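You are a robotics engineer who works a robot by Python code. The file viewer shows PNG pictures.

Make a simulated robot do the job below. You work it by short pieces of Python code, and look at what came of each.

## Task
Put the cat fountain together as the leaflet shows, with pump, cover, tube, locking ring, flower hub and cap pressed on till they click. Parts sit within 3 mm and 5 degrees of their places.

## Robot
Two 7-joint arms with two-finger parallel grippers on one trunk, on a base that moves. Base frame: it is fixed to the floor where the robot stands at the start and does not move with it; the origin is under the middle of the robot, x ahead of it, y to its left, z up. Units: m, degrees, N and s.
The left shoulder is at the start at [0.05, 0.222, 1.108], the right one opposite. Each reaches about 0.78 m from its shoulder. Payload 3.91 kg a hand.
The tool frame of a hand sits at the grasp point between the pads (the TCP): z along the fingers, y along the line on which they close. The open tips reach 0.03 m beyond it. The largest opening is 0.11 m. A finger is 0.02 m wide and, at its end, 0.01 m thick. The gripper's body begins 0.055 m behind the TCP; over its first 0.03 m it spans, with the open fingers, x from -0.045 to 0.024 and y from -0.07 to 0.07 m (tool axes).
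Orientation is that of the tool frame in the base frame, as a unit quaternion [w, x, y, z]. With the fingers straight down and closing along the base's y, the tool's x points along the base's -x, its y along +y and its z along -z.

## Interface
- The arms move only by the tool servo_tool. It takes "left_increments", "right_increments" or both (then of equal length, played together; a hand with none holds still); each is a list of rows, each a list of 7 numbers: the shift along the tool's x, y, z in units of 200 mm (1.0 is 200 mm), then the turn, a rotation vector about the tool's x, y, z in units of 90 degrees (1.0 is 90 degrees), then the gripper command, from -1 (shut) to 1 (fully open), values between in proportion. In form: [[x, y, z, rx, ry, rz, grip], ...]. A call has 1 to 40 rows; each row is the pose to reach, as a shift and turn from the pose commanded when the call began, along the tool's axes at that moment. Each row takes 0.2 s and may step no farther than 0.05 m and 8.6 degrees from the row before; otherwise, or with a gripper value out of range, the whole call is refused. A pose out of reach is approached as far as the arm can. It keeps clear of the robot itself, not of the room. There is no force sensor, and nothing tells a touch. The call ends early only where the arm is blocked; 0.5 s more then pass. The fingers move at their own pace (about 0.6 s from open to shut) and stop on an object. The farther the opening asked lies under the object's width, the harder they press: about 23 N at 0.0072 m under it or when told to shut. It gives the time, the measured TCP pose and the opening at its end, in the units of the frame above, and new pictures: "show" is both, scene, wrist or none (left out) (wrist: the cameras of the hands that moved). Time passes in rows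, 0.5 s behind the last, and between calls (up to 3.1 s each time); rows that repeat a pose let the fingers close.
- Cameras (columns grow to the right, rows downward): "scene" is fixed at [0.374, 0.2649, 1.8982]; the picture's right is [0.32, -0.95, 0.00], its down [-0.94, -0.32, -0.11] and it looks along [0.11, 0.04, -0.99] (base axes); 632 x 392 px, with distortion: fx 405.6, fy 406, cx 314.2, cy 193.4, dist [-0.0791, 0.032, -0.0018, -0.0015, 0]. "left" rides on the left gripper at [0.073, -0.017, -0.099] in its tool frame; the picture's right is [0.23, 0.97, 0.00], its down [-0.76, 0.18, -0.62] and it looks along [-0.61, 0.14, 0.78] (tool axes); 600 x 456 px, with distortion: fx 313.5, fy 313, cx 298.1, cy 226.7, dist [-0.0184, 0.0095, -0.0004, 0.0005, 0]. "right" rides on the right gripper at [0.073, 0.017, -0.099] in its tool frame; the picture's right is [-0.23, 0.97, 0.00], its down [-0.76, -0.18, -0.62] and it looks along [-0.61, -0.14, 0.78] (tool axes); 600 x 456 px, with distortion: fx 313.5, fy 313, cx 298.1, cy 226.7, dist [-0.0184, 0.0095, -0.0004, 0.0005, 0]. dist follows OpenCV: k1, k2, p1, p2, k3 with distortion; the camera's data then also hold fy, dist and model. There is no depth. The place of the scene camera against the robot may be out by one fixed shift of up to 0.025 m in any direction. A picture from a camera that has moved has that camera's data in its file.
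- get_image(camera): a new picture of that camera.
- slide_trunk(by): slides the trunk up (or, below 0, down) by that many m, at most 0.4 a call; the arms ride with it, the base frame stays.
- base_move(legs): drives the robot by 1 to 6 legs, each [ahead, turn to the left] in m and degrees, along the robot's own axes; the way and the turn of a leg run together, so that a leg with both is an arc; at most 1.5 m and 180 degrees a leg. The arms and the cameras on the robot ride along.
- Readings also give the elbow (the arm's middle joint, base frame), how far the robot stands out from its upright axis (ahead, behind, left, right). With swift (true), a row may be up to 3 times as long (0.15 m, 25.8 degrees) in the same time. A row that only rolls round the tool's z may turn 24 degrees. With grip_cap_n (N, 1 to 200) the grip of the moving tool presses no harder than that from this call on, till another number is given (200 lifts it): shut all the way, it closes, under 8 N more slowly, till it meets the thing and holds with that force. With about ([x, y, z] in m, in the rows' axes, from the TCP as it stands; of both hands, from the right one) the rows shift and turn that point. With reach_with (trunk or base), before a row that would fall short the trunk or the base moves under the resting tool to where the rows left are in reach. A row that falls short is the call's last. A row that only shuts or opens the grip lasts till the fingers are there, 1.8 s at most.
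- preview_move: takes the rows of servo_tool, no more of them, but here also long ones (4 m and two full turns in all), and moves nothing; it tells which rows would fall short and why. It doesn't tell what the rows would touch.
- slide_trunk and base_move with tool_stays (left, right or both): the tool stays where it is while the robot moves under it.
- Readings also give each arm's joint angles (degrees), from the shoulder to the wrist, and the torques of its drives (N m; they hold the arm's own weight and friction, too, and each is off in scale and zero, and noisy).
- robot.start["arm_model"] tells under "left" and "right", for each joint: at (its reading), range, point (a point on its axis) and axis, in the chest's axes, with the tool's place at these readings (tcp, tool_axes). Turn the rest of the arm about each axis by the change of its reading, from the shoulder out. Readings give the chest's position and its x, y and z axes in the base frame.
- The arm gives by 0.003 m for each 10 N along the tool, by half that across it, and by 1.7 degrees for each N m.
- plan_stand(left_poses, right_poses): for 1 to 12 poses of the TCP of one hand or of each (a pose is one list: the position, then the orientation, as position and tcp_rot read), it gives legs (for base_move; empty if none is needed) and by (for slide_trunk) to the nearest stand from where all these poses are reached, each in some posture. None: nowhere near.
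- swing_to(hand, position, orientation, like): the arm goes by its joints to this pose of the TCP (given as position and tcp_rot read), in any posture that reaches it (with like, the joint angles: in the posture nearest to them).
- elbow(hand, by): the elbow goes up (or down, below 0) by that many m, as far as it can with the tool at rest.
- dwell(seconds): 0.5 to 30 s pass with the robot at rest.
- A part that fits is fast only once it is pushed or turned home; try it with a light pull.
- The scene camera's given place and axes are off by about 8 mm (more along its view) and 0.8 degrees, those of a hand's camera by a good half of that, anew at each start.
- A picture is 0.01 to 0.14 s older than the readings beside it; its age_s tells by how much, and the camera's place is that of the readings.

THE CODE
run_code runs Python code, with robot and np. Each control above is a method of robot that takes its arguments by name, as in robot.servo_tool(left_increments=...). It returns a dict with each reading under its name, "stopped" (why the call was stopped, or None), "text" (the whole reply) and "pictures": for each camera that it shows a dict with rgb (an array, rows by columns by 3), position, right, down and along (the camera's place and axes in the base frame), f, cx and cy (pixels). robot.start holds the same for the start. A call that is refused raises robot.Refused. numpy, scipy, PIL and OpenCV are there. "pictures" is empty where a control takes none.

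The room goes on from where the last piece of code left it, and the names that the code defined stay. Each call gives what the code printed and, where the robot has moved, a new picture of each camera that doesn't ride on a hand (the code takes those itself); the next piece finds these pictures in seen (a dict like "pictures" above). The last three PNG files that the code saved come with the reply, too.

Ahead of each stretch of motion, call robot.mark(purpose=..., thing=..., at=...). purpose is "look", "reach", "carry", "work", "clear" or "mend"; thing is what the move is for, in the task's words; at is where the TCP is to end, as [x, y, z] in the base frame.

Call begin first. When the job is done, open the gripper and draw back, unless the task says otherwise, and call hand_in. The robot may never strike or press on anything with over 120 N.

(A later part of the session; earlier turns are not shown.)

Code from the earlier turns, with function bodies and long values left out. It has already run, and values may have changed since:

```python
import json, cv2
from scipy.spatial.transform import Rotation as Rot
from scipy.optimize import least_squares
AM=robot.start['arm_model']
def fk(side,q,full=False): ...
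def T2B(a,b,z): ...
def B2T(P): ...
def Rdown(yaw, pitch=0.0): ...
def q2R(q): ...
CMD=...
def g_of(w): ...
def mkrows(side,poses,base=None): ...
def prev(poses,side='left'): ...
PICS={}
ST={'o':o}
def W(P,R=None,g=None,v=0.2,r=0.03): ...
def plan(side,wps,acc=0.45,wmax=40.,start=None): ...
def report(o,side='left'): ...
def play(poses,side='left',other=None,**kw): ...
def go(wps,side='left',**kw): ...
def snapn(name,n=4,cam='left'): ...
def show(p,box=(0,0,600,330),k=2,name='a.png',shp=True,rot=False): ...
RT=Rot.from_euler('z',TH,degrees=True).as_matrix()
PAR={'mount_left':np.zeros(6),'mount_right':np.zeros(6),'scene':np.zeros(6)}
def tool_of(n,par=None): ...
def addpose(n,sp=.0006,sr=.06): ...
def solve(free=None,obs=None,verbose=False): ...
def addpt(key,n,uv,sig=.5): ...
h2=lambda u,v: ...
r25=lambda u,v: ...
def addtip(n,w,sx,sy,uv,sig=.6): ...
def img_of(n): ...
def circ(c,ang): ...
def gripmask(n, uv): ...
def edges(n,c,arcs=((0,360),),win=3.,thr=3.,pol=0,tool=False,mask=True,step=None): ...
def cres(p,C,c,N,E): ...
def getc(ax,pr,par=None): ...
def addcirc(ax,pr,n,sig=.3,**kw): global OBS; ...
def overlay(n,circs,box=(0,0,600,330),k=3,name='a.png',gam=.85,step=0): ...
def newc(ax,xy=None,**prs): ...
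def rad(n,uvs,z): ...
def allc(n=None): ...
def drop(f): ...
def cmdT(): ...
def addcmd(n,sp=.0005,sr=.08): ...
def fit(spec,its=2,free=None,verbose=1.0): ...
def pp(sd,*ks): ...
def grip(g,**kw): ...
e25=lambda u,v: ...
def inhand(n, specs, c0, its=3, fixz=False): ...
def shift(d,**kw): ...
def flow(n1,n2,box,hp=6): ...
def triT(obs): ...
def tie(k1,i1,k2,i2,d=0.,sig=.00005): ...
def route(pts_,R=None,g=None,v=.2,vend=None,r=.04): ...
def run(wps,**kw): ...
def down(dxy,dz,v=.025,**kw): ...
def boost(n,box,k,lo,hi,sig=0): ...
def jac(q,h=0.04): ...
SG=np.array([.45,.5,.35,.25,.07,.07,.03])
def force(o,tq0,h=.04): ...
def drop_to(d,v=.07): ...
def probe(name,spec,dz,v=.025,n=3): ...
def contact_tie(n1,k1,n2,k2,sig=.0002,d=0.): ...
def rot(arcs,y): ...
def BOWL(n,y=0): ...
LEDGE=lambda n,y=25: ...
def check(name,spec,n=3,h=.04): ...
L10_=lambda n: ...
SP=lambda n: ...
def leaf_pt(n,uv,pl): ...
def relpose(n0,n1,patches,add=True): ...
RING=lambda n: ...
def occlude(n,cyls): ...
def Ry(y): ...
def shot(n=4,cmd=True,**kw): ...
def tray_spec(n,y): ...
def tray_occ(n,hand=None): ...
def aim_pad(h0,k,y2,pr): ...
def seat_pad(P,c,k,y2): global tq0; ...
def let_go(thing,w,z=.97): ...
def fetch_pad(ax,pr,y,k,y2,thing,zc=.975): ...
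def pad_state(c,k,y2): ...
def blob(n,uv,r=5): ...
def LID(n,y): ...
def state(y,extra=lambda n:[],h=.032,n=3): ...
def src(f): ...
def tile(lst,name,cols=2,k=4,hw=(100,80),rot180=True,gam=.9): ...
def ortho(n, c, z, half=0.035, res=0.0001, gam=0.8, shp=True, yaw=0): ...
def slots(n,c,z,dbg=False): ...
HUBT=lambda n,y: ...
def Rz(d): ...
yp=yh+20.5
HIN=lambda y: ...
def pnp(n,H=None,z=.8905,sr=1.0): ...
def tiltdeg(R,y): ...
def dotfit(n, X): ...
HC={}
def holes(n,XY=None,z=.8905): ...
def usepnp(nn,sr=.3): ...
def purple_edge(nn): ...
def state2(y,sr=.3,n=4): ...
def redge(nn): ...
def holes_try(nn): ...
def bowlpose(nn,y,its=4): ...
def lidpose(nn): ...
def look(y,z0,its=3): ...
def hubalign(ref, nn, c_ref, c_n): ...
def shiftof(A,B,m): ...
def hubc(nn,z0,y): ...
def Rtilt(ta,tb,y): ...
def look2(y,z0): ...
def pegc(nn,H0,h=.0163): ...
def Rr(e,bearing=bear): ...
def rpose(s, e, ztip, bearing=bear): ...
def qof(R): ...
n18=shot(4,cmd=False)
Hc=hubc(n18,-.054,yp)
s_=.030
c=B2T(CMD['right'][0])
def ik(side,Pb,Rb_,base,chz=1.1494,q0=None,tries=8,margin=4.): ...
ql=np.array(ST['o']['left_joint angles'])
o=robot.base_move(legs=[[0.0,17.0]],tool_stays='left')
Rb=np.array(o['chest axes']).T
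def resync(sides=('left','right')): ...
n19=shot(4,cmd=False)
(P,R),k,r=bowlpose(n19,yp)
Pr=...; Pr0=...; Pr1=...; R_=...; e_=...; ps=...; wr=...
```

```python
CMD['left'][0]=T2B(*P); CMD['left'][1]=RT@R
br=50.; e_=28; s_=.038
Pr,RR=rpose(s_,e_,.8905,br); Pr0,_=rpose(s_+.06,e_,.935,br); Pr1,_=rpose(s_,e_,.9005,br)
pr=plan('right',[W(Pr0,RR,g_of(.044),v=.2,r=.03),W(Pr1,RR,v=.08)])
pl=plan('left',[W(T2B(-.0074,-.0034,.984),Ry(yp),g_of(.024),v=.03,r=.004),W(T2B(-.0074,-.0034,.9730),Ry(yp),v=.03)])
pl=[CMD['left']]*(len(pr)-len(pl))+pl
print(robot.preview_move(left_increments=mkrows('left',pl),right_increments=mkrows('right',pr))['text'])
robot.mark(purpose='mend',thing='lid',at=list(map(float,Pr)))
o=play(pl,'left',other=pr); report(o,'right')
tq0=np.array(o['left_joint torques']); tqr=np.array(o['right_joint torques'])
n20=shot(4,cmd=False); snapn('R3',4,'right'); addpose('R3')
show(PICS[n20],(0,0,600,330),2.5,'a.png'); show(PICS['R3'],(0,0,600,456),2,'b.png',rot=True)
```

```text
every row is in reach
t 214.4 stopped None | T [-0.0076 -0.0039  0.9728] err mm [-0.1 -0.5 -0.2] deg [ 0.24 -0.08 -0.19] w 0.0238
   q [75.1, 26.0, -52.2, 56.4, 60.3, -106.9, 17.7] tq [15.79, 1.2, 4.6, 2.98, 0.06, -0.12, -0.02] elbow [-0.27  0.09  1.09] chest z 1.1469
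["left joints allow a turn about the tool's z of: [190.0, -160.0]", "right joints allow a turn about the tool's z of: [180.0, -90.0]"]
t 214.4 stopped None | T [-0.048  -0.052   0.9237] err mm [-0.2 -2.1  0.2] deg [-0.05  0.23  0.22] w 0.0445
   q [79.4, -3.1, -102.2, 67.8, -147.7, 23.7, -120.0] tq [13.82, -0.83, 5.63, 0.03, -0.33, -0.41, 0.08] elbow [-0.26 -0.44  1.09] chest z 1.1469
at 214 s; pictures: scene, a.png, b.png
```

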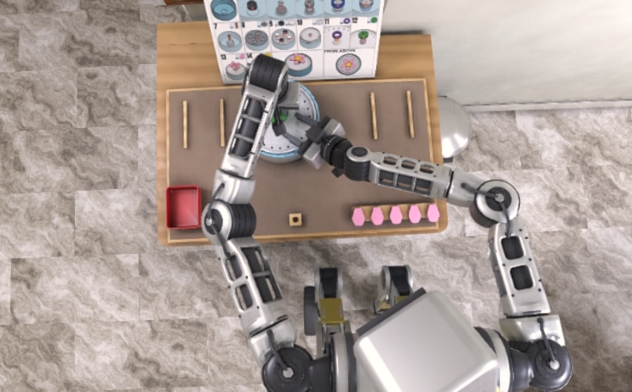

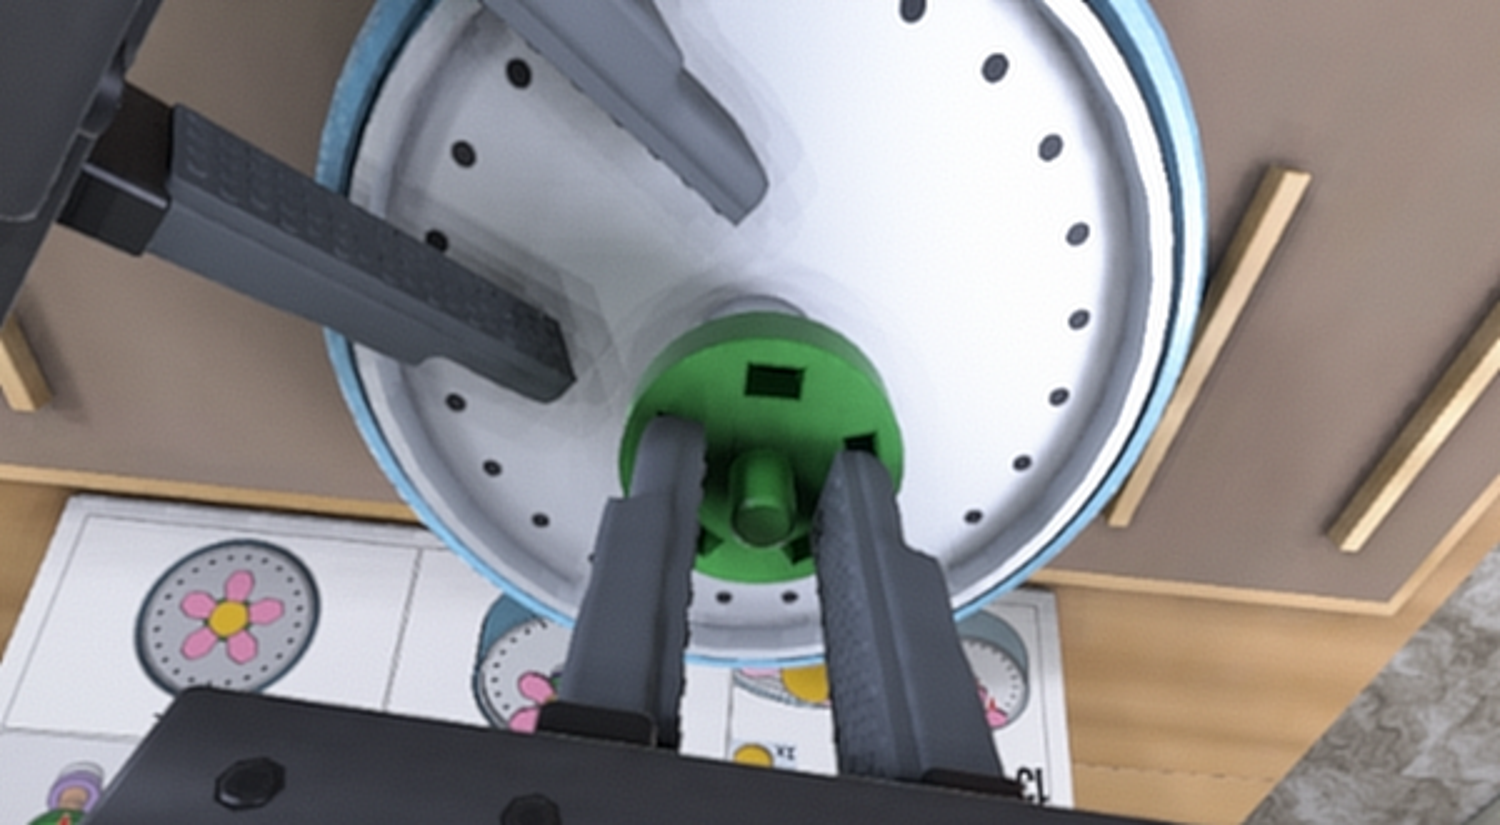

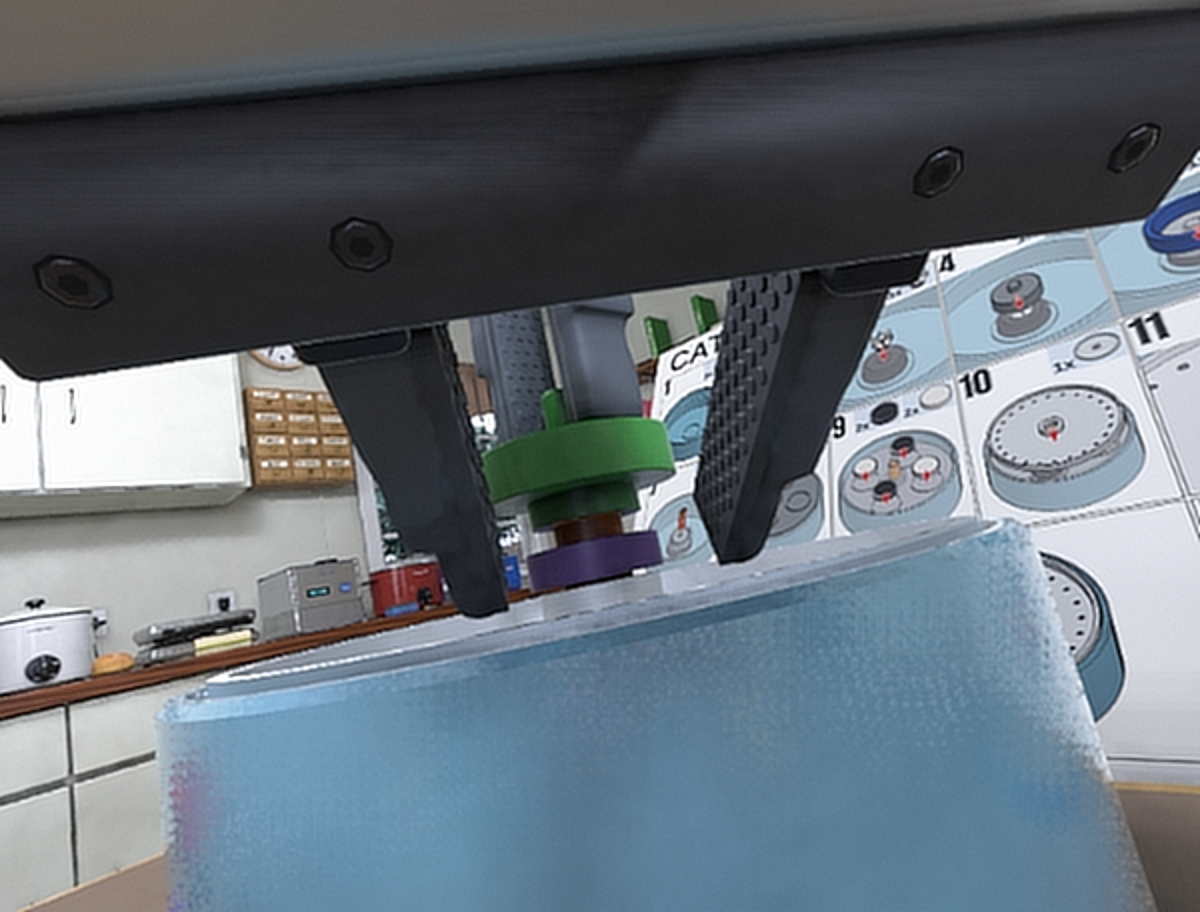

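```python
def jac2(side,q,h=.031):
    P0,R0_=fk(side,q); X0=P0+R0_[:,2]*h; J=np.zeros((7,3))
    for i in range(7):
        q2=np.array(q,float); q2[i]+=.01; P1,R1=fk(side,q2); J[i]=(P1+R1[:,2]*h-X0)/np.radians(.01)
    return J@(RT.T@Rb).T
def force2(side,tq,o=None):
    o=o or ST['o']; J=jac2(side,o[side+'_joint angles']); dt=np.array(o[side+'_joint torques'])-tq
    return np.round(np.linalg.lstsq(-J/SG[:,None],dt/SG,rcond=None)[0],1)
o=go([W(Pr-np.r_[0,0,.011],RR,v=.04)],'right'); print('right F',force2('right',tqr))
def lookL(y,z0,hub=True):
    nn=shot(4,cmd=False); drop(lambda l:l[0]=='c' and l[-1]==nn)
    for w_ in (4,3,2.5):
        addcirc('A_bowl','bowl_ro',nn,arcs=rot(((50,150),),y)+((285,320),),win=w_,pol=-1); solve(free=['pose_'+nn])
    P,R=tool_of(nn); HC.pop(nn,None); holes(nn)
    print(nn,'tool',np.round(P*1e3,2),'tilt',np.round(tiltdeg(R,y),2),'cmd',np.round(cmdT()*1e3,2),'F',force2('left',tq0),'lid',*lidpose(nn),len(HC[nn]))
    if hub: Hc=hubc(nn,z0,y); print('   hub top',np.round(Hc*1e3,2))
    return nn,P
n21,P=lookL(yp,-.033)
NR=[3]
def shotR():
    NR[0]+=1; nn='R%d'%NR[0]; snapn(nn,4,'right'); addpose(nn); return nn
r4=shotR(); show(PICS[r4],(150,100,450,330),4,'b.png',rot=True); show(PICS[n21],(0,0,600,330),2,'a.png')
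```

```text
t 215.7 stopped None | T [-0.0487 -0.0511  0.9095] err mm [-1.2 -1.5  7. ] deg [ 0.62 -0.43  0.17] w 0.0445
   q [76.3, -3.6, -101.3, 65.9, -151.8, 22.6, -119.5] tq [8.12, 0.05, 1.38, -0.29, 0.4, 0.44, 0.09] elbow [-0.27 -0.44  1.07] chest z 1.1476
["right joints allow a turn about the tool's z of: [170.0, -80.0]"]
right F [-0.1 -1.2 11. ]
L116 tool [ -8.09  -4.03 973.77] tilt [ 0.17 -0.09 -0.22] cmd [ -7.4  -3.4 973. ] F [-0.5 -0.   1.5] lid [ 0.31 -0.93  1.  ] [ 4.04 -3.69  0.07] 8
   hub top [ -8.26  -5.27 942.19]
at 216 s; pictures: scene, b.png, a.png
```

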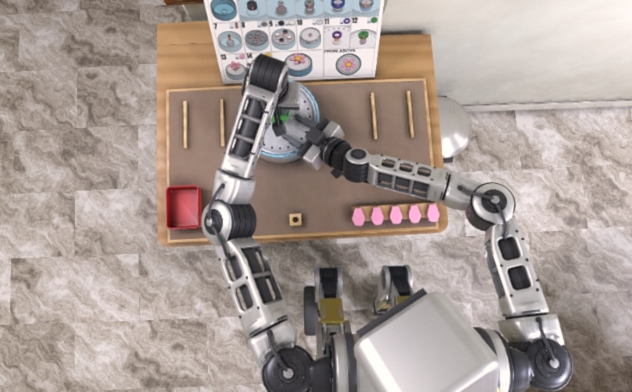

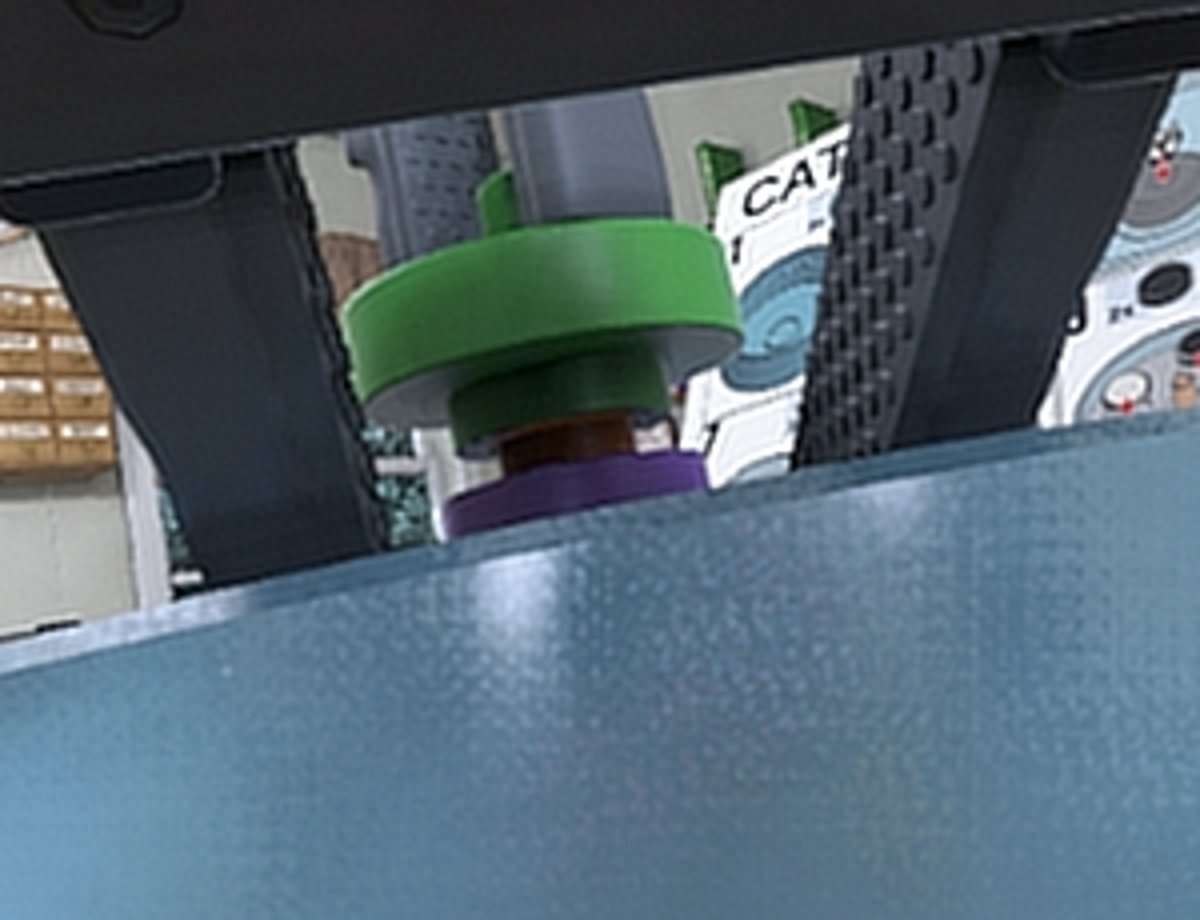

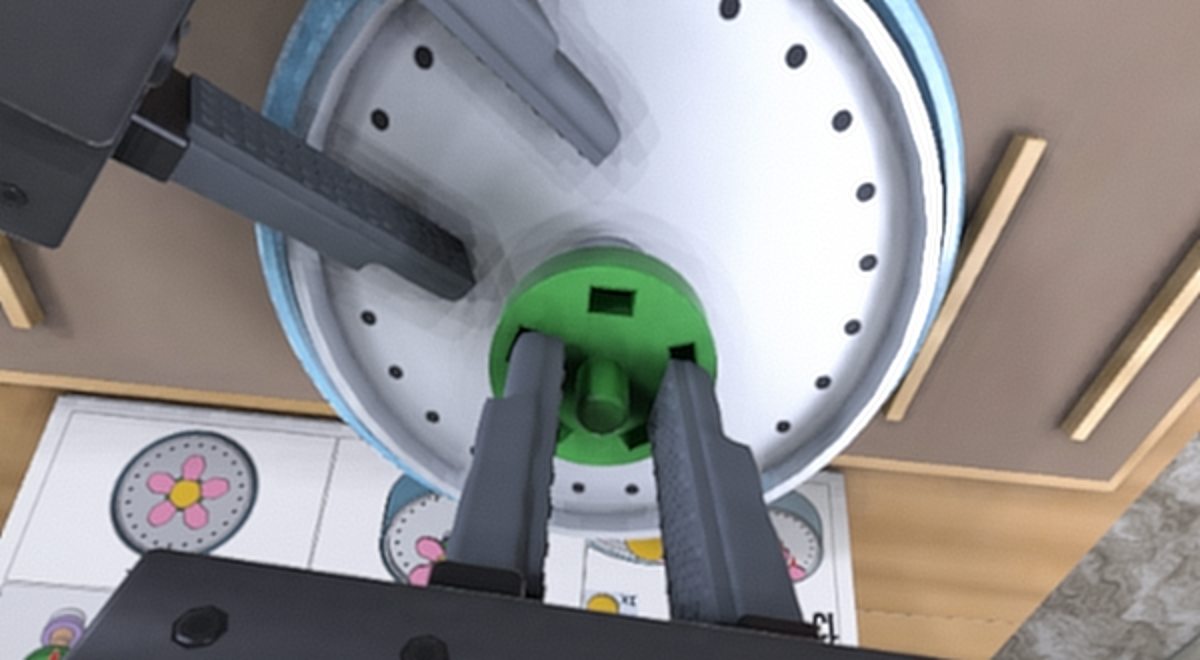

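```python
robot.mark(purpose='mend',thing='flower hub',at=list(map(float,T2B(-.0078,-.0044,.985))))
shift([-.0004,-.0010,.0015],v=.03)
grip(-1)
shift([0,0,.0085],v=.02)
print('right F',force2('right',tqr),B2T(np.array(ST['o']['right_position'])))
n22,P=lookL(yp,-.033)
r5=shotR(); show(PICS[r5],(150,100,450,330),4,'b.png',rot=True); show(PICS[n22],(0,0,600,330),2,'a.png')
```

```text
t 216.9 stopped None | T [-0.0096 -0.0045  0.9739] err mm [-1.6 -0.8 -0.6] deg [ 0.26 -0.19 -0.19] w 0.0238
   q [75.2, 25.9, -52.2, 56.5, 60.3, -107.0, 17.8] tq [14.87, 1.42, 4.58, 2.96, -0.04, 0.1, -0.08] elbow [-0.27  0.09  1.09] chest z 1.1475
["left joints allow a turn about the tool's z of: [190.0, -160.0]"]
t 217.5 stopped None | T [-0.0094 -0.0046  0.9738] err mm [-1.4 -0.8 -0.7] deg [ 0.49 -0.16 -0.19] w 0.0109
   q [75.2, 25.9, -52.2, 56.4, 60.2, -107.0, 17.8] tq [15.14, 0.63, 4.52, 2.95, 0.1, 0.07, -0.06] elbow [-0.27  0.09  1.09] chest z 1.1475
["left joints allow a turn about the tool's z of: [190.0, -160.0]"]
t 218.5 stopped None | T [-0.0072 -0.0046  0.9831] err mm [0.7 0.  0.1] deg [ 0.28 -0.31 -0.19] w 0.0109
   q [76.3, 25.6, -52.0, 55.8, 60.3, -107.8, 17.5] tq [15.28, 0.67, 4.72, 3.0, -0.06, -0.04, -0.08] elbow [-0.27  0.08  1.09] chest z 1.1475
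["left joints allow a turn about the tool's z of: [190.0, -160.0]"]
right F [-0.2 -1.  10.5] [-0.0488 -0.0511  0.9095]
L117 tool [ -7.21  -4.44 982.96] tilt [ 0.12 -0.16 -0.15] cmd [ -7.8  -4.4 983. ] F [-0.5 -0.2  0.7] lid [ 0.12 -1.07  0.97] [ 3.96 -3.74  0.11] 9
   hub top [ -7.36  -4.05 951.35]
at 219 s; pictures: scene, b.png, a.png
```

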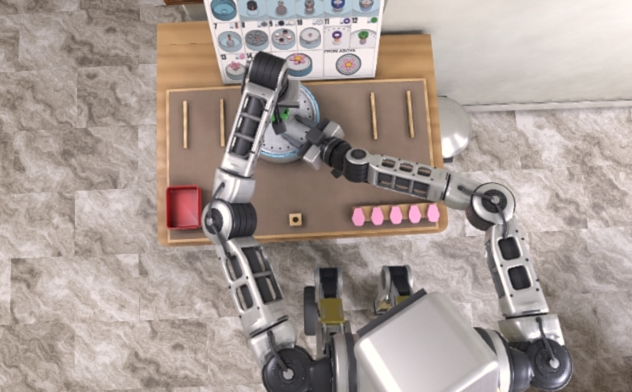

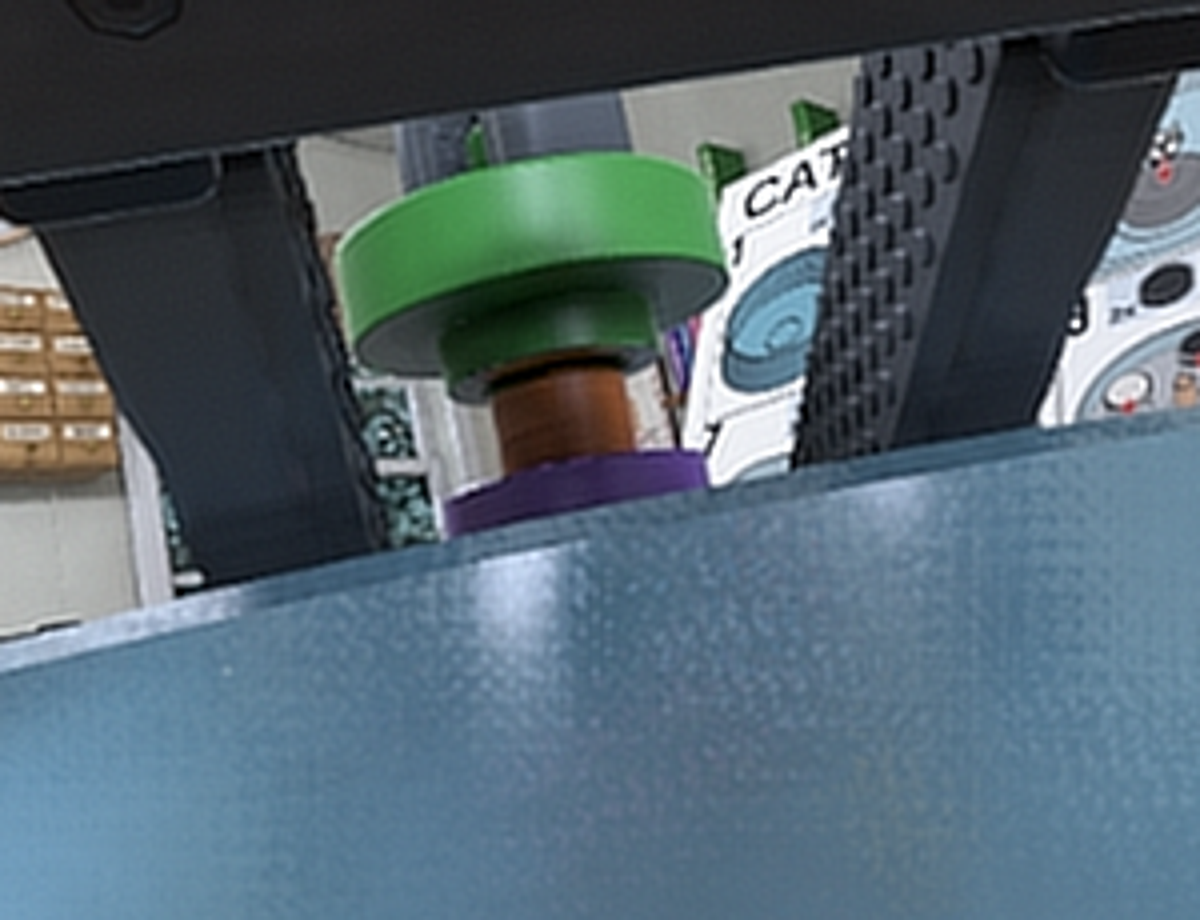

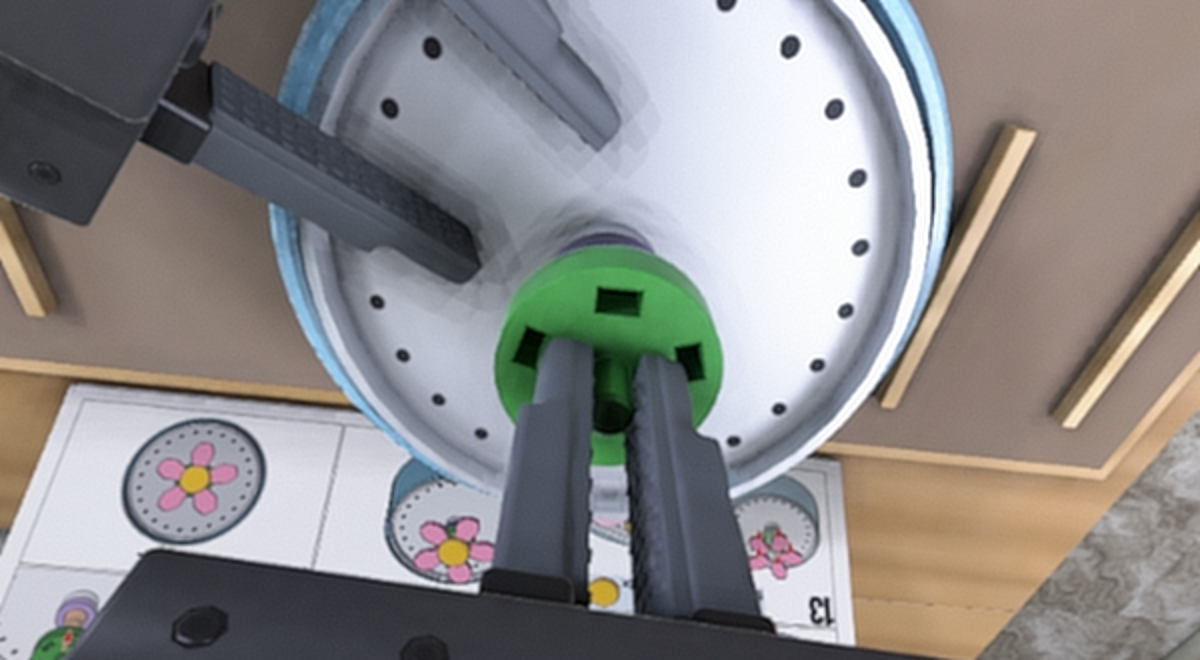

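```python
HUBP=np.array([-.150,.092]); c=cmdT()
robot.mark(purpose='mend',thing='flower hub',at=list(map(float,T2B(*HUBP,.863))))
run([W(T2B(c[0],c[1],.998),Ry(yp),v=.1,r=.01),W(T2B(-.105,.068,.995),v=.2,r=.04),W(T2B(*HUBP,.94),v=.18,r=.03),W(T2B(*HUBP,.8632),v=.1)])
grip(g_of(.026))
n23=shot(4,cmd=False); Hc=hubc(n23,-.0316,yp); print('hub on mat',np.round(Hc*1e3,2)); HUBM=Hc.copy()
yr=47.
robot.mark(purpose='mend',thing='locking ring',at=list(map(float,T2B(-.008,-.005,.9365))))
run([W(T2B(*HUBP,.93),Ry(yp),g_of(.028),v=.18,r=.03),W(T2B(-.09,.06,.985),Ry(15),g_of(.045),v=.2,r=.04),W(T2B(-.008,-.0045,.985),Ry(yr),g_of(.05),v=.15,r=.012),W(T2B(-.008,-.0045,.968),Ry(yr),v=.08)])
tq0=np.array(ST['o']['left_joint torques'])
n24=shot(4,cmd=False); show(PICS[n24],(0,0,600,330),3,'a.png'); show(PICS[n23],(0,0,600,330),2,'b.png')
```

```text
t 221.4 stopped None | T [-0.1506  0.0921  0.8628] err mm [-0.6 -0.1 -0.4] deg [ 0.    0.   -0.19] w 0.0109
   q [57.8, 62.5, -65.9, 96.4, 75.3, -86.6, 27.6] tq [9.64, 4.71, 6.41, 1.59, 0.03, 0.04, -0.13] elbow [-0.4   0.23  1.07] chest z 1.15
["left joints allow a turn about the tool's z of: [200.0, -140.0]"]
t 221.9 stopped None | T [-0.1512  0.0918  0.8623] err mm [-1.1 -0.6 -0.9] deg [ 0.    0.   -0.19] w 0.0257
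   q [57.7, 62.6, -65.9, 96.6, 75.3, -86.5, 27.7] tq [9.55, 5.24, 6.22, 1.92, 0.03, -0.02, -0.06] elbow [-0.4   0.23  1.07] chest z 1.15
["left joints allow a turn about the tool's z of: [200.0, -140.0]"]
hub on mat [-149.25   92.22  830.1 ]
t 225.0 stopped None | T [-0.0099 -0.0031  0.9676] err mm [-2.3  0.6 -0.4] deg [-0.06 -0.32  0.16] w 0.0496
   q [78.0, 28.5, -61.6, 56.7, 68.4, -102.2, 72.0] tq [14.89, 1.57, 5.0, 2.57, 0.02, 0.01, -0.09] elbow [-0.27  0.1   1.1 ] chest z 1.15
["left joints allow a turn about the tool's z of: [240.0, -100.0]"]
at 225 s; pictures: scene, a.png, b.png
```

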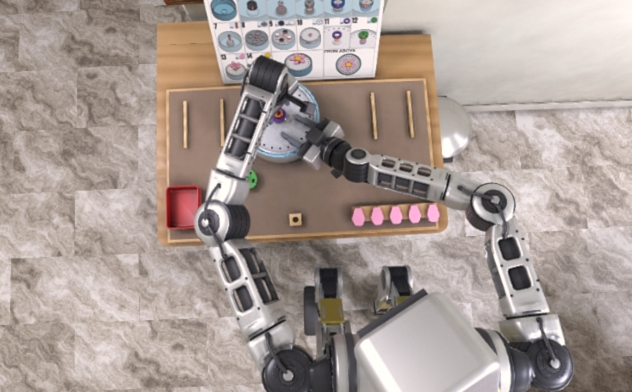

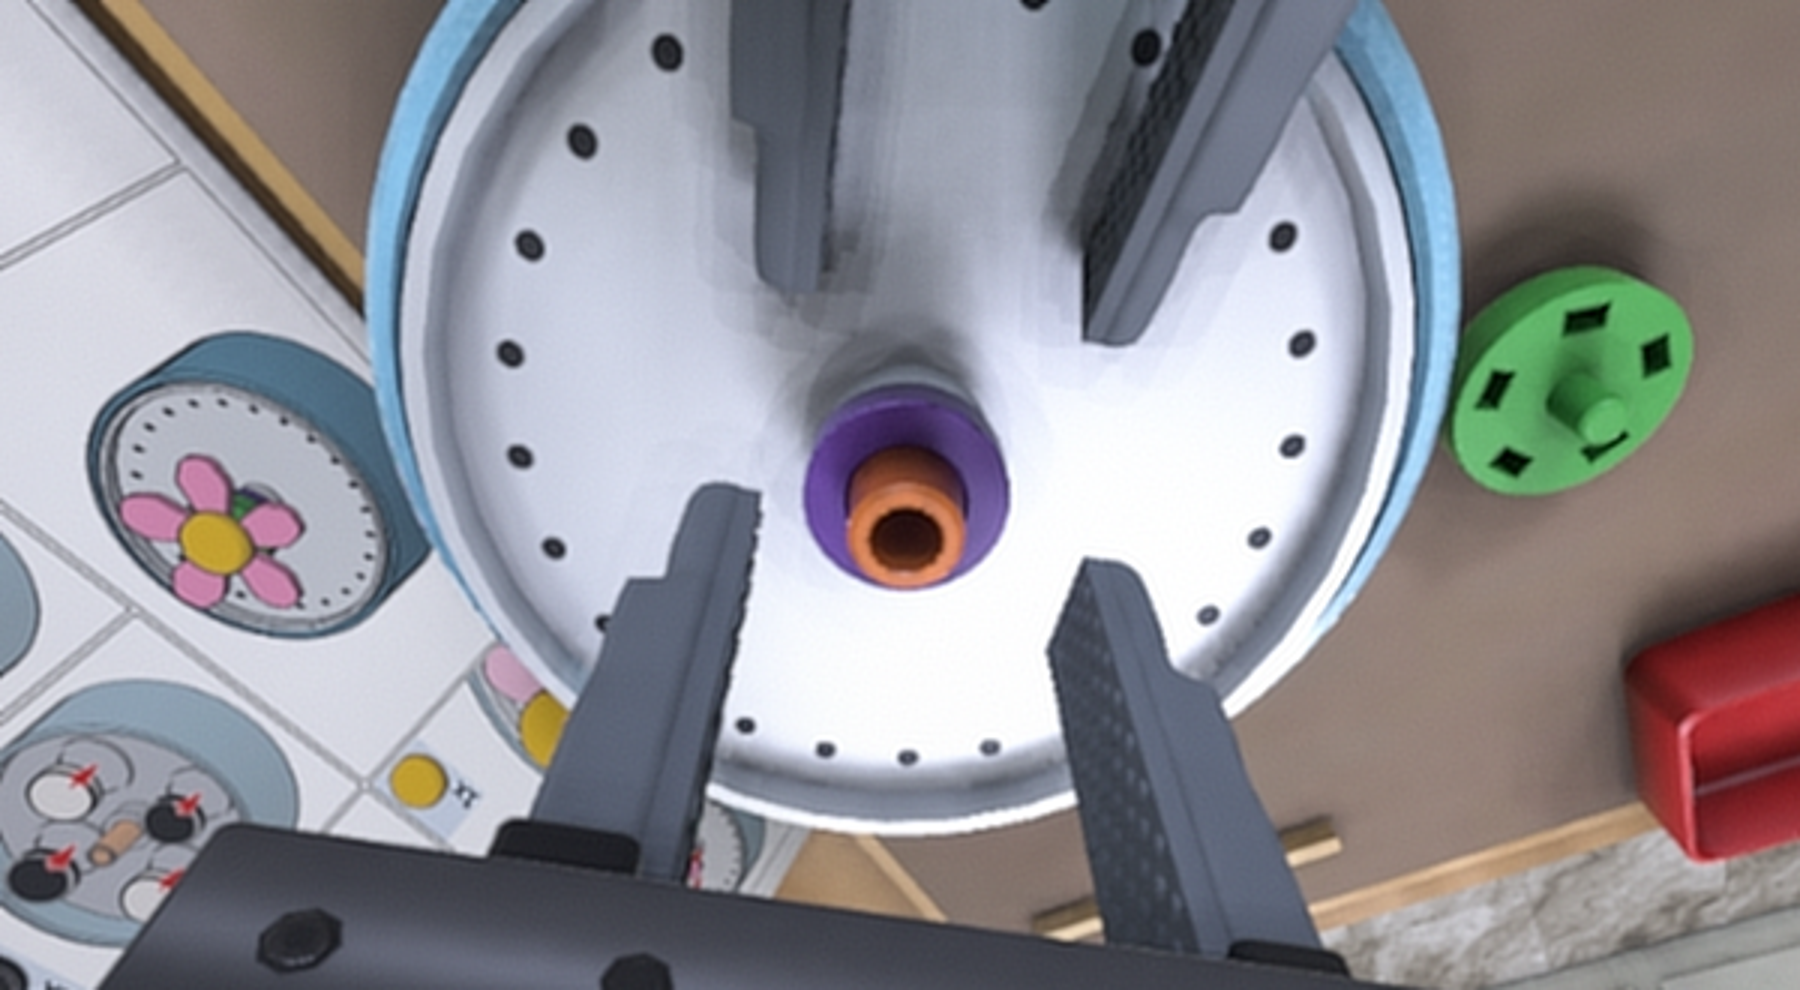

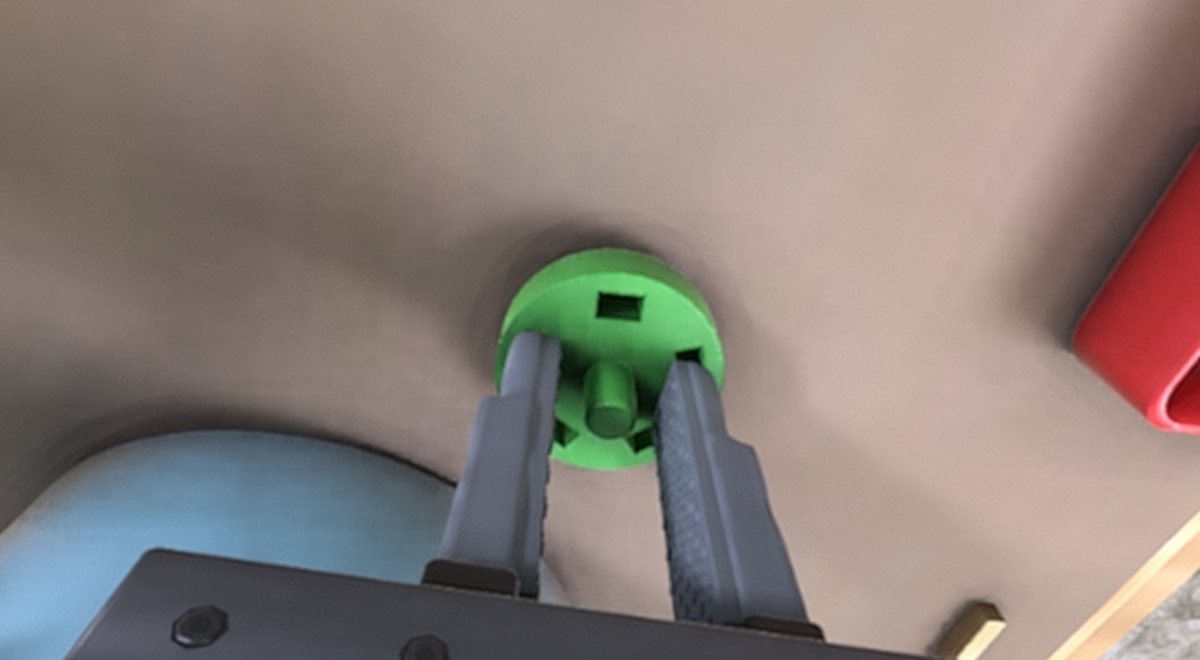

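```python
(P,R),k,r=bowlpose(n24,yr); print(np.round(P*1e3,2),k,r)
RIN=lambda y:[(0,.0184,dict(arcs=rot(((-100,-35),(35,110),),y),win=3,pol=1))]
cr=np.r_[0,0,.9135-P[2]]
for i in range(3): cr=inhand(n24,RIN(yr),cr,fixz=True)
print('ring',np.round((P+cr)*1e3,2))
overlay(n24,[np.r_[P+cr,.0184]],(240,100,360,220),7)
d=np.r_[cr[:2]-Rz(yr)@np.array([.0005,.00045]),.9372-P[2]]; print(d); assert np.abs(d[:2]).max()<.004
drop_to(d)
grip(-1)
shift([0,0,.0095],v=.02)
print('right F',force2('right',tqr),'left F',force2('left',tq0))
n25=shot(4,cmd=False); r6=shotR(); show(PICS[r6],(150,100,450,330),4,'b.png',rot=True); show(PICS[n25],(0,0,600,330),2,'c.png')
```

```text
[ -8.59  -3.72 967.72] 48 0.9764684214929205
in hand mm [  1.44   0.18 -54.22] rms 1.1 [32]
in hand mm [  1.44   0.18 -54.22] rms 1.1 [32]
in hand mm [  1.44   0.18 -54.22] rms 1.1 [32]
ring [ -7.16  -3.54 913.5 ]
[ 0.0014 -0.0005 -0.0305]
t 226.0 stopped None | T [-0.0077 -0.0047  0.9371] err mm [-1.1 -0.2 -0.4] deg [-0.13 -0.22  0.16] w 0.0496
   q [75.0, 27.9, -61.9, 55.5, 67.1, -98.9, 71.3] tq [14.74, 1.02, 4.87, 2.45, -0.04, 0.13, -0.1] elbow [-0.27  0.1   1.09] chest z 1.15
["left joints allow a turn about the tool's z of: [240.0, -100.0]"]
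t 226.9 stopped None | T [-0.0074 -0.0045  0.937 ] err mm [-0.9  0.1 -0.5] deg [ 0.1  -0.35  0.16] w 0.0362
   q [75.0, 28.1, -61.9, 55.9, 67.0, -99.0, 71.4] tq [15.24, 1.12, 4.94, 2.38, 0.09, 0.11, -0.09] elbow [-0.27  0.1   1.09] chest z 1.15
["left joints allow a turn about the tool's z of: [240.0, -100.0]"]
t 227.9 stopped None | T [-0.0066 -0.0053  0.947 ] err mm [ 0.1 -0.3  0. ] deg [-0.13 -0.22  0.16] w 0.0362
   q [75.9, 27.9, -61.5, 55.7, 67.2, -100.1, 71.4] tq [15.52, 0.77, 4.52, 2.6, 0.13, -0.06, -0.12] elbow [-0.27  0.1   1.09] chest z 1.15
["left joints allow a turn about the tool's z of: [240.0, -100.0]"]
right F [ 0.9 -0.1 10. ] left F [ 0.5  0.4 -0.5]
at 228 s; pictures: scene, a.png, b.png, c.png
```

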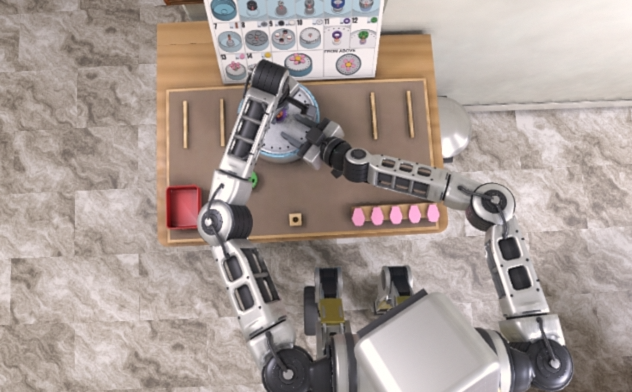

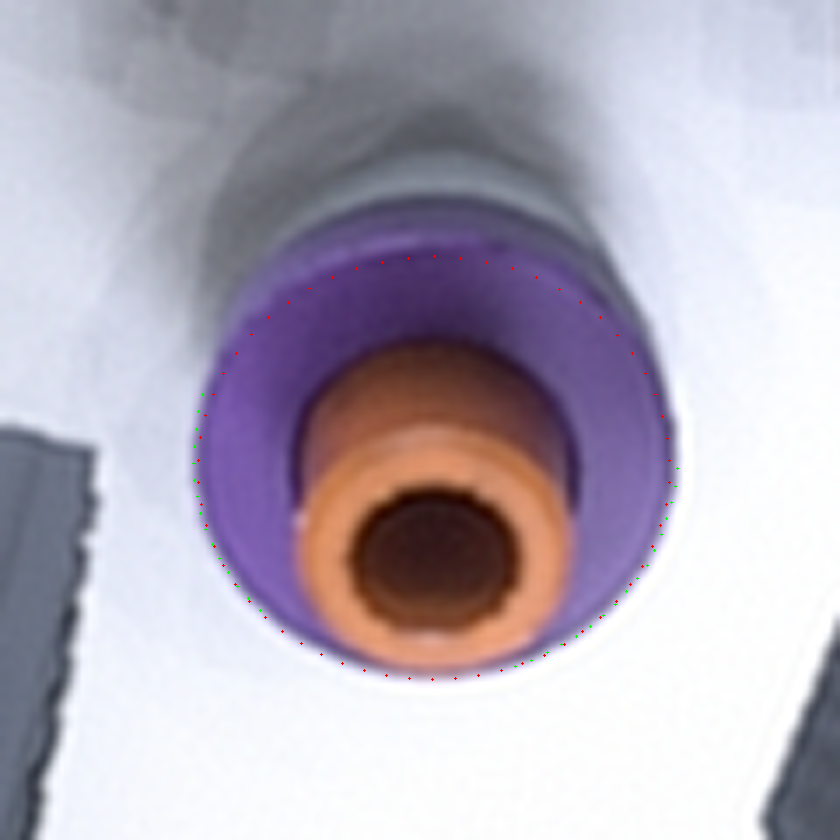

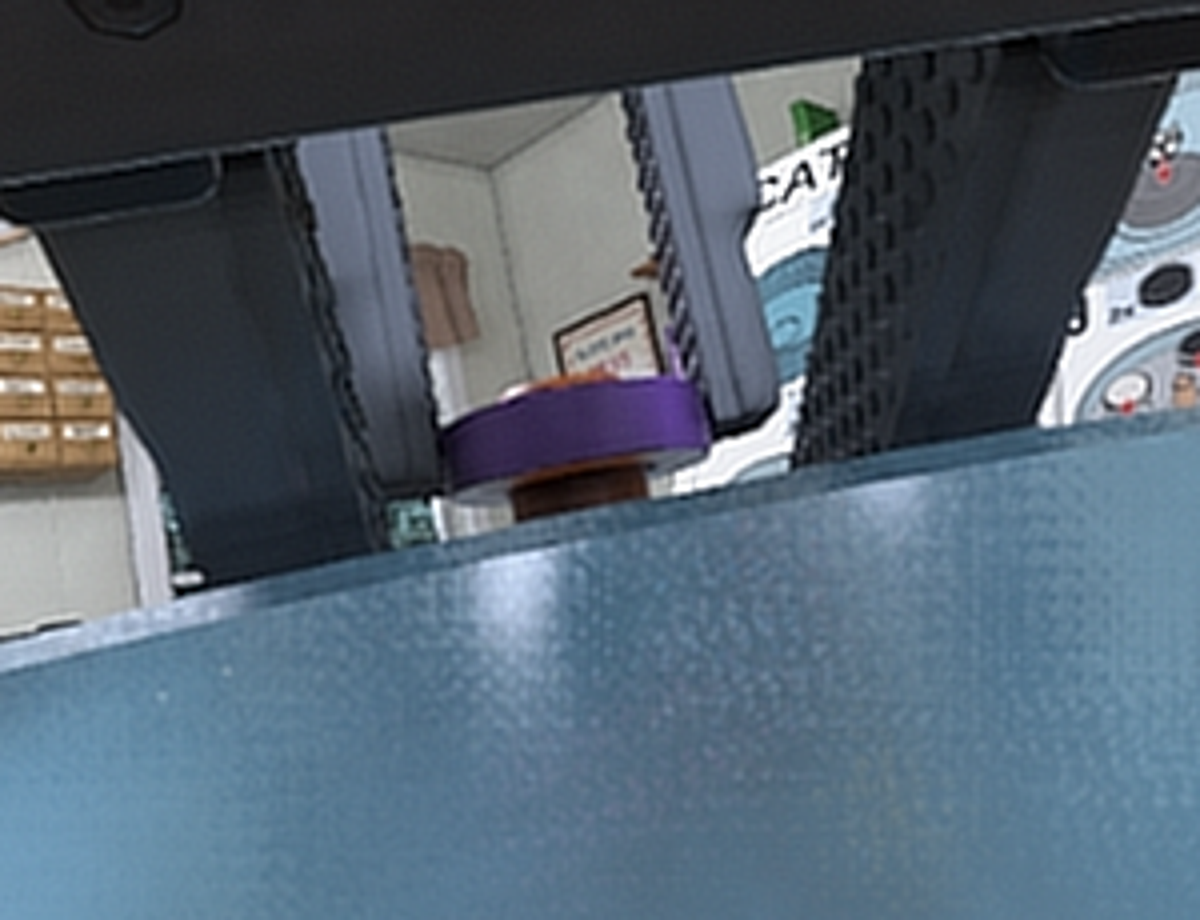

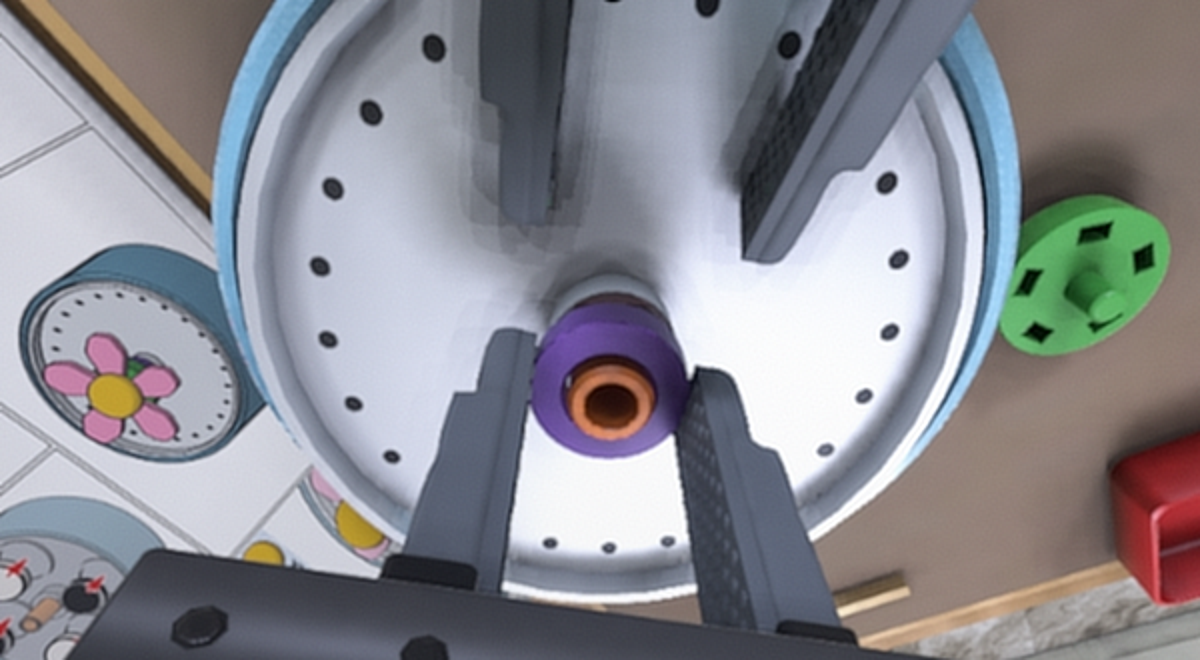

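```python
RINGP=np.array([-.122,.170]); c=cmdT(); Rpark=Rdown(20.7); Ppark=np.array([0.5544,-0.0797,1.1773])
robot.mark(purpose='mend',thing='locking ring',at=list(map(float,T2B(*RINGP,.843))))
pl=plan('left',[W(T2B(c[0],c[1],.978),Ry(yr),v=.07,r=.008),W(T2B(-.085,.115,.975),Ry(43),v=.2,r=.04),W(T2B(*RINGP,.92),Ry(41),v=.18,r=.03),W(T2B(*RINGP,.8432),v=.1)])
pr=plan('right',[W(Pr1,RR,v=.04,r=.008),W(Pr0,RR,v=.15,r=.03),W(Ppark,Rpark,1.,v=.2)])
pr=[CMD['right']]*3+pr
N=max(len(pl),len(pr)); pl+= [pl[-1]]*(N-len(pl)); pr+=[pr[-1]]*(N-len(pr)); print(N)
pv=robot.preview_move(left_increments=mkrows('left',pl),right_increments=mkrows('right',pr))['text']; print(pv); assert pv.startswith('every')
o=play(pl,'left',other=pr); report(o,'right')
grip(g_of(.048))
n26=shot(4,cmd=False); cr=np.r_[0,0,.8203-tool_of(n26)[0][2]]
for i in range(3): cr=inhand(n26,RIN(41),cr,fixz=True)
RINGM=tool_of(n26)[0]+cr; print('ring on mat',RINGM)
show(PICS[n26],(0,0,600,330),2,'a.png')
```

```text
21
every row is in reach
t 232.7 stopped None | T [-0.1231  0.1707  0.8428] err mm [-1.3  0.2 -0.4] deg [ 0.16 -0.04  0.27] w 0.0361
   q [53.6, 61.5, -59.4, 79.4, 74.2, -84.8, 57.0] tq [9.29, 6.01, 5.4, 1.3, 0.01, -0.02, -0.1] elbow [-0.4   0.23  1.06] chest z 1.1498
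["left joints allow a turn about the tool's z of: [230.0, -110.0]", "right joints allow a turn about the tool's z of: [310.0, -60.0]"]
t 232.7 stopped None | T [-0.2737 -0.4433  1.1769] err mm [-1.5  1.1 -0.4] deg [-0.09 -0.13  0.39] w 0.1084
   q [123.8, 50.7, -85.2, 113.1, -56.8, 108.7, -112.2] tq [9.67, -2.49, 4.37, -3.38, 0.04, 0.06, 0.06] elbow [-0.39 -0.69  1.26] chest z 1.1498
t 233.8 stopped None | T [-0.1221  0.1707  0.8416] err mm [-0.4  0.6 -1.6] deg [ 0.16 -0.04  0.27] w 0.0483
   q [53.6, 61.5, -59.4, 79.6, 74.1, -84.8, 57.2] tq [10.5, 6.46, 6.23, 2.04, 0.01, -0.09, -0.03] elbow [-0.4   0.23  1.06] chest z 1.1498
["left joints allow a turn about the tool's z of: [230.0, -110.0]"]
in hand mm [  0.     0.   -22.18] rms 0.0 [1]
in hand mm [  0.     0.   -22.18] rms 0.0 [1]
in hand mm [  0.     0.   -22.18] rms 0.0 [1]
ring on mat [-0.122   0.1694  0.8203]
at 234 s; pictures: scene, a.png
```

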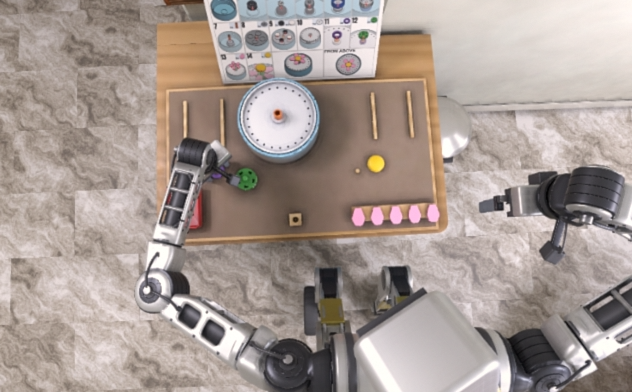

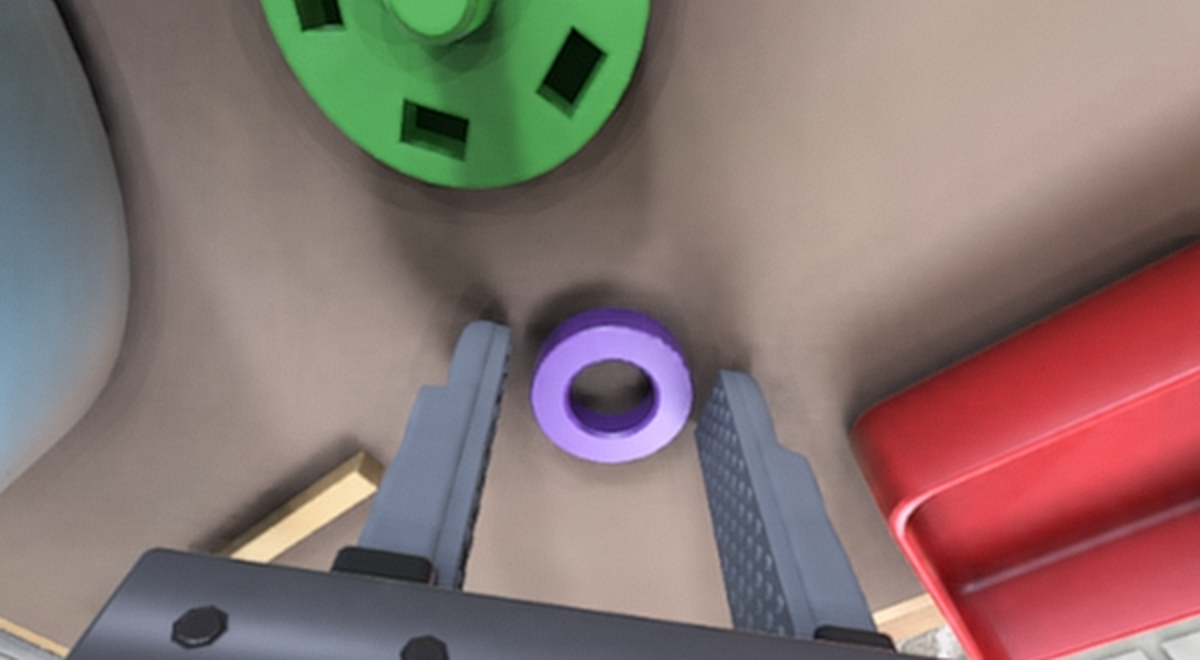

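```python
robot.mark(purpose='mend',thing='lid',at=list(map(float,T2B(-.008,-.004,.9235))))
run([W(T2B(*RINGP,.92),Ry(41),v=.18,r=.04),W(T2B(-.155,.245,.985),Ry(41),g_of(.048),v=.2)])
o=robot.base_move(legs=[[-0.045,-31.0]]); ST['o']=o; print(o['text'])
Rb=np.array(o['chest axes']).T; resync()
n27=shot(4,cmd=False); print(cmdT(),tiltdeg(RT.T@CMD['left'][1],10))
overlay(n27,[getc('A_bowl','bowl_ro'),getc('A_lidin','lidin_r')],(0,0,600,330),2.5)
```

```text
t 235.7 stopped None | T [-0.1563  0.2438  0.9859] err mm [-0.8 -1.6  0.9] deg [ 0.06 -0.1   0.27] w 0.0483
   q [64.1, 73.2, -51.2, 81.6, 80.6, -102.4, 47.8] tq [9.02, 5.56, 6.49, 1.13, -0.01, -0.04, -0.14] elbow [-0.44  0.26  1.12] chest z 1.1498
["left joints allow a turn about the tool's z of: [220.0, -120.0]"]
t: 237.7
left_position: [0.6504, 0.3923, 0.9849]
left_tcp_rot: [0.0, -0.269, 0.963, 0.0]
left_width: 0.0483
left_joint angles: [64.1, 73.1, -51.2, 81.5, 80.5, -102.4, 47.3]
left_joint torques: [8.22, 5.4, 6.3, 0.98, 0.04, 0.06, -0.1]
left_elbow: [0.3734, 0.4519, 1.1176]
right_position: [0.4193, -0.2678, 1.176]
right_tcp_rot: [0.001, 0.087, 0.996, -0.001]
right_width: 0.1084
right_joint angles: [123.8, 50.7, -85.1, 113.2, -56.8, 108.7, -112.2]
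right_joint torques: [8.6, -2.69, 4.53, -3.7, 0.01, 0.09, 0.02]
right_elbow: [0.2607, -0.4864, 1.2658]
trunk travel left (down, up): [-0.391, 0.091]
robot x, y, heading: [0.1321, -0.0081, -10.8]
stands out: [0.485, 0.293, 0.562, 0.502]
chest position: [0.1326, -0.0124, 1.1494]
chest axes: [[0.9813, -0.1926, 0.0], [0.1926, 0.9813, -0.0002], [0.0, 0.0002, 1.0]]
[-0.0111 -0.0404  0.9849] [ 0.      0.     -0.1861]
at 238 s; pictures: scene, a.png
```

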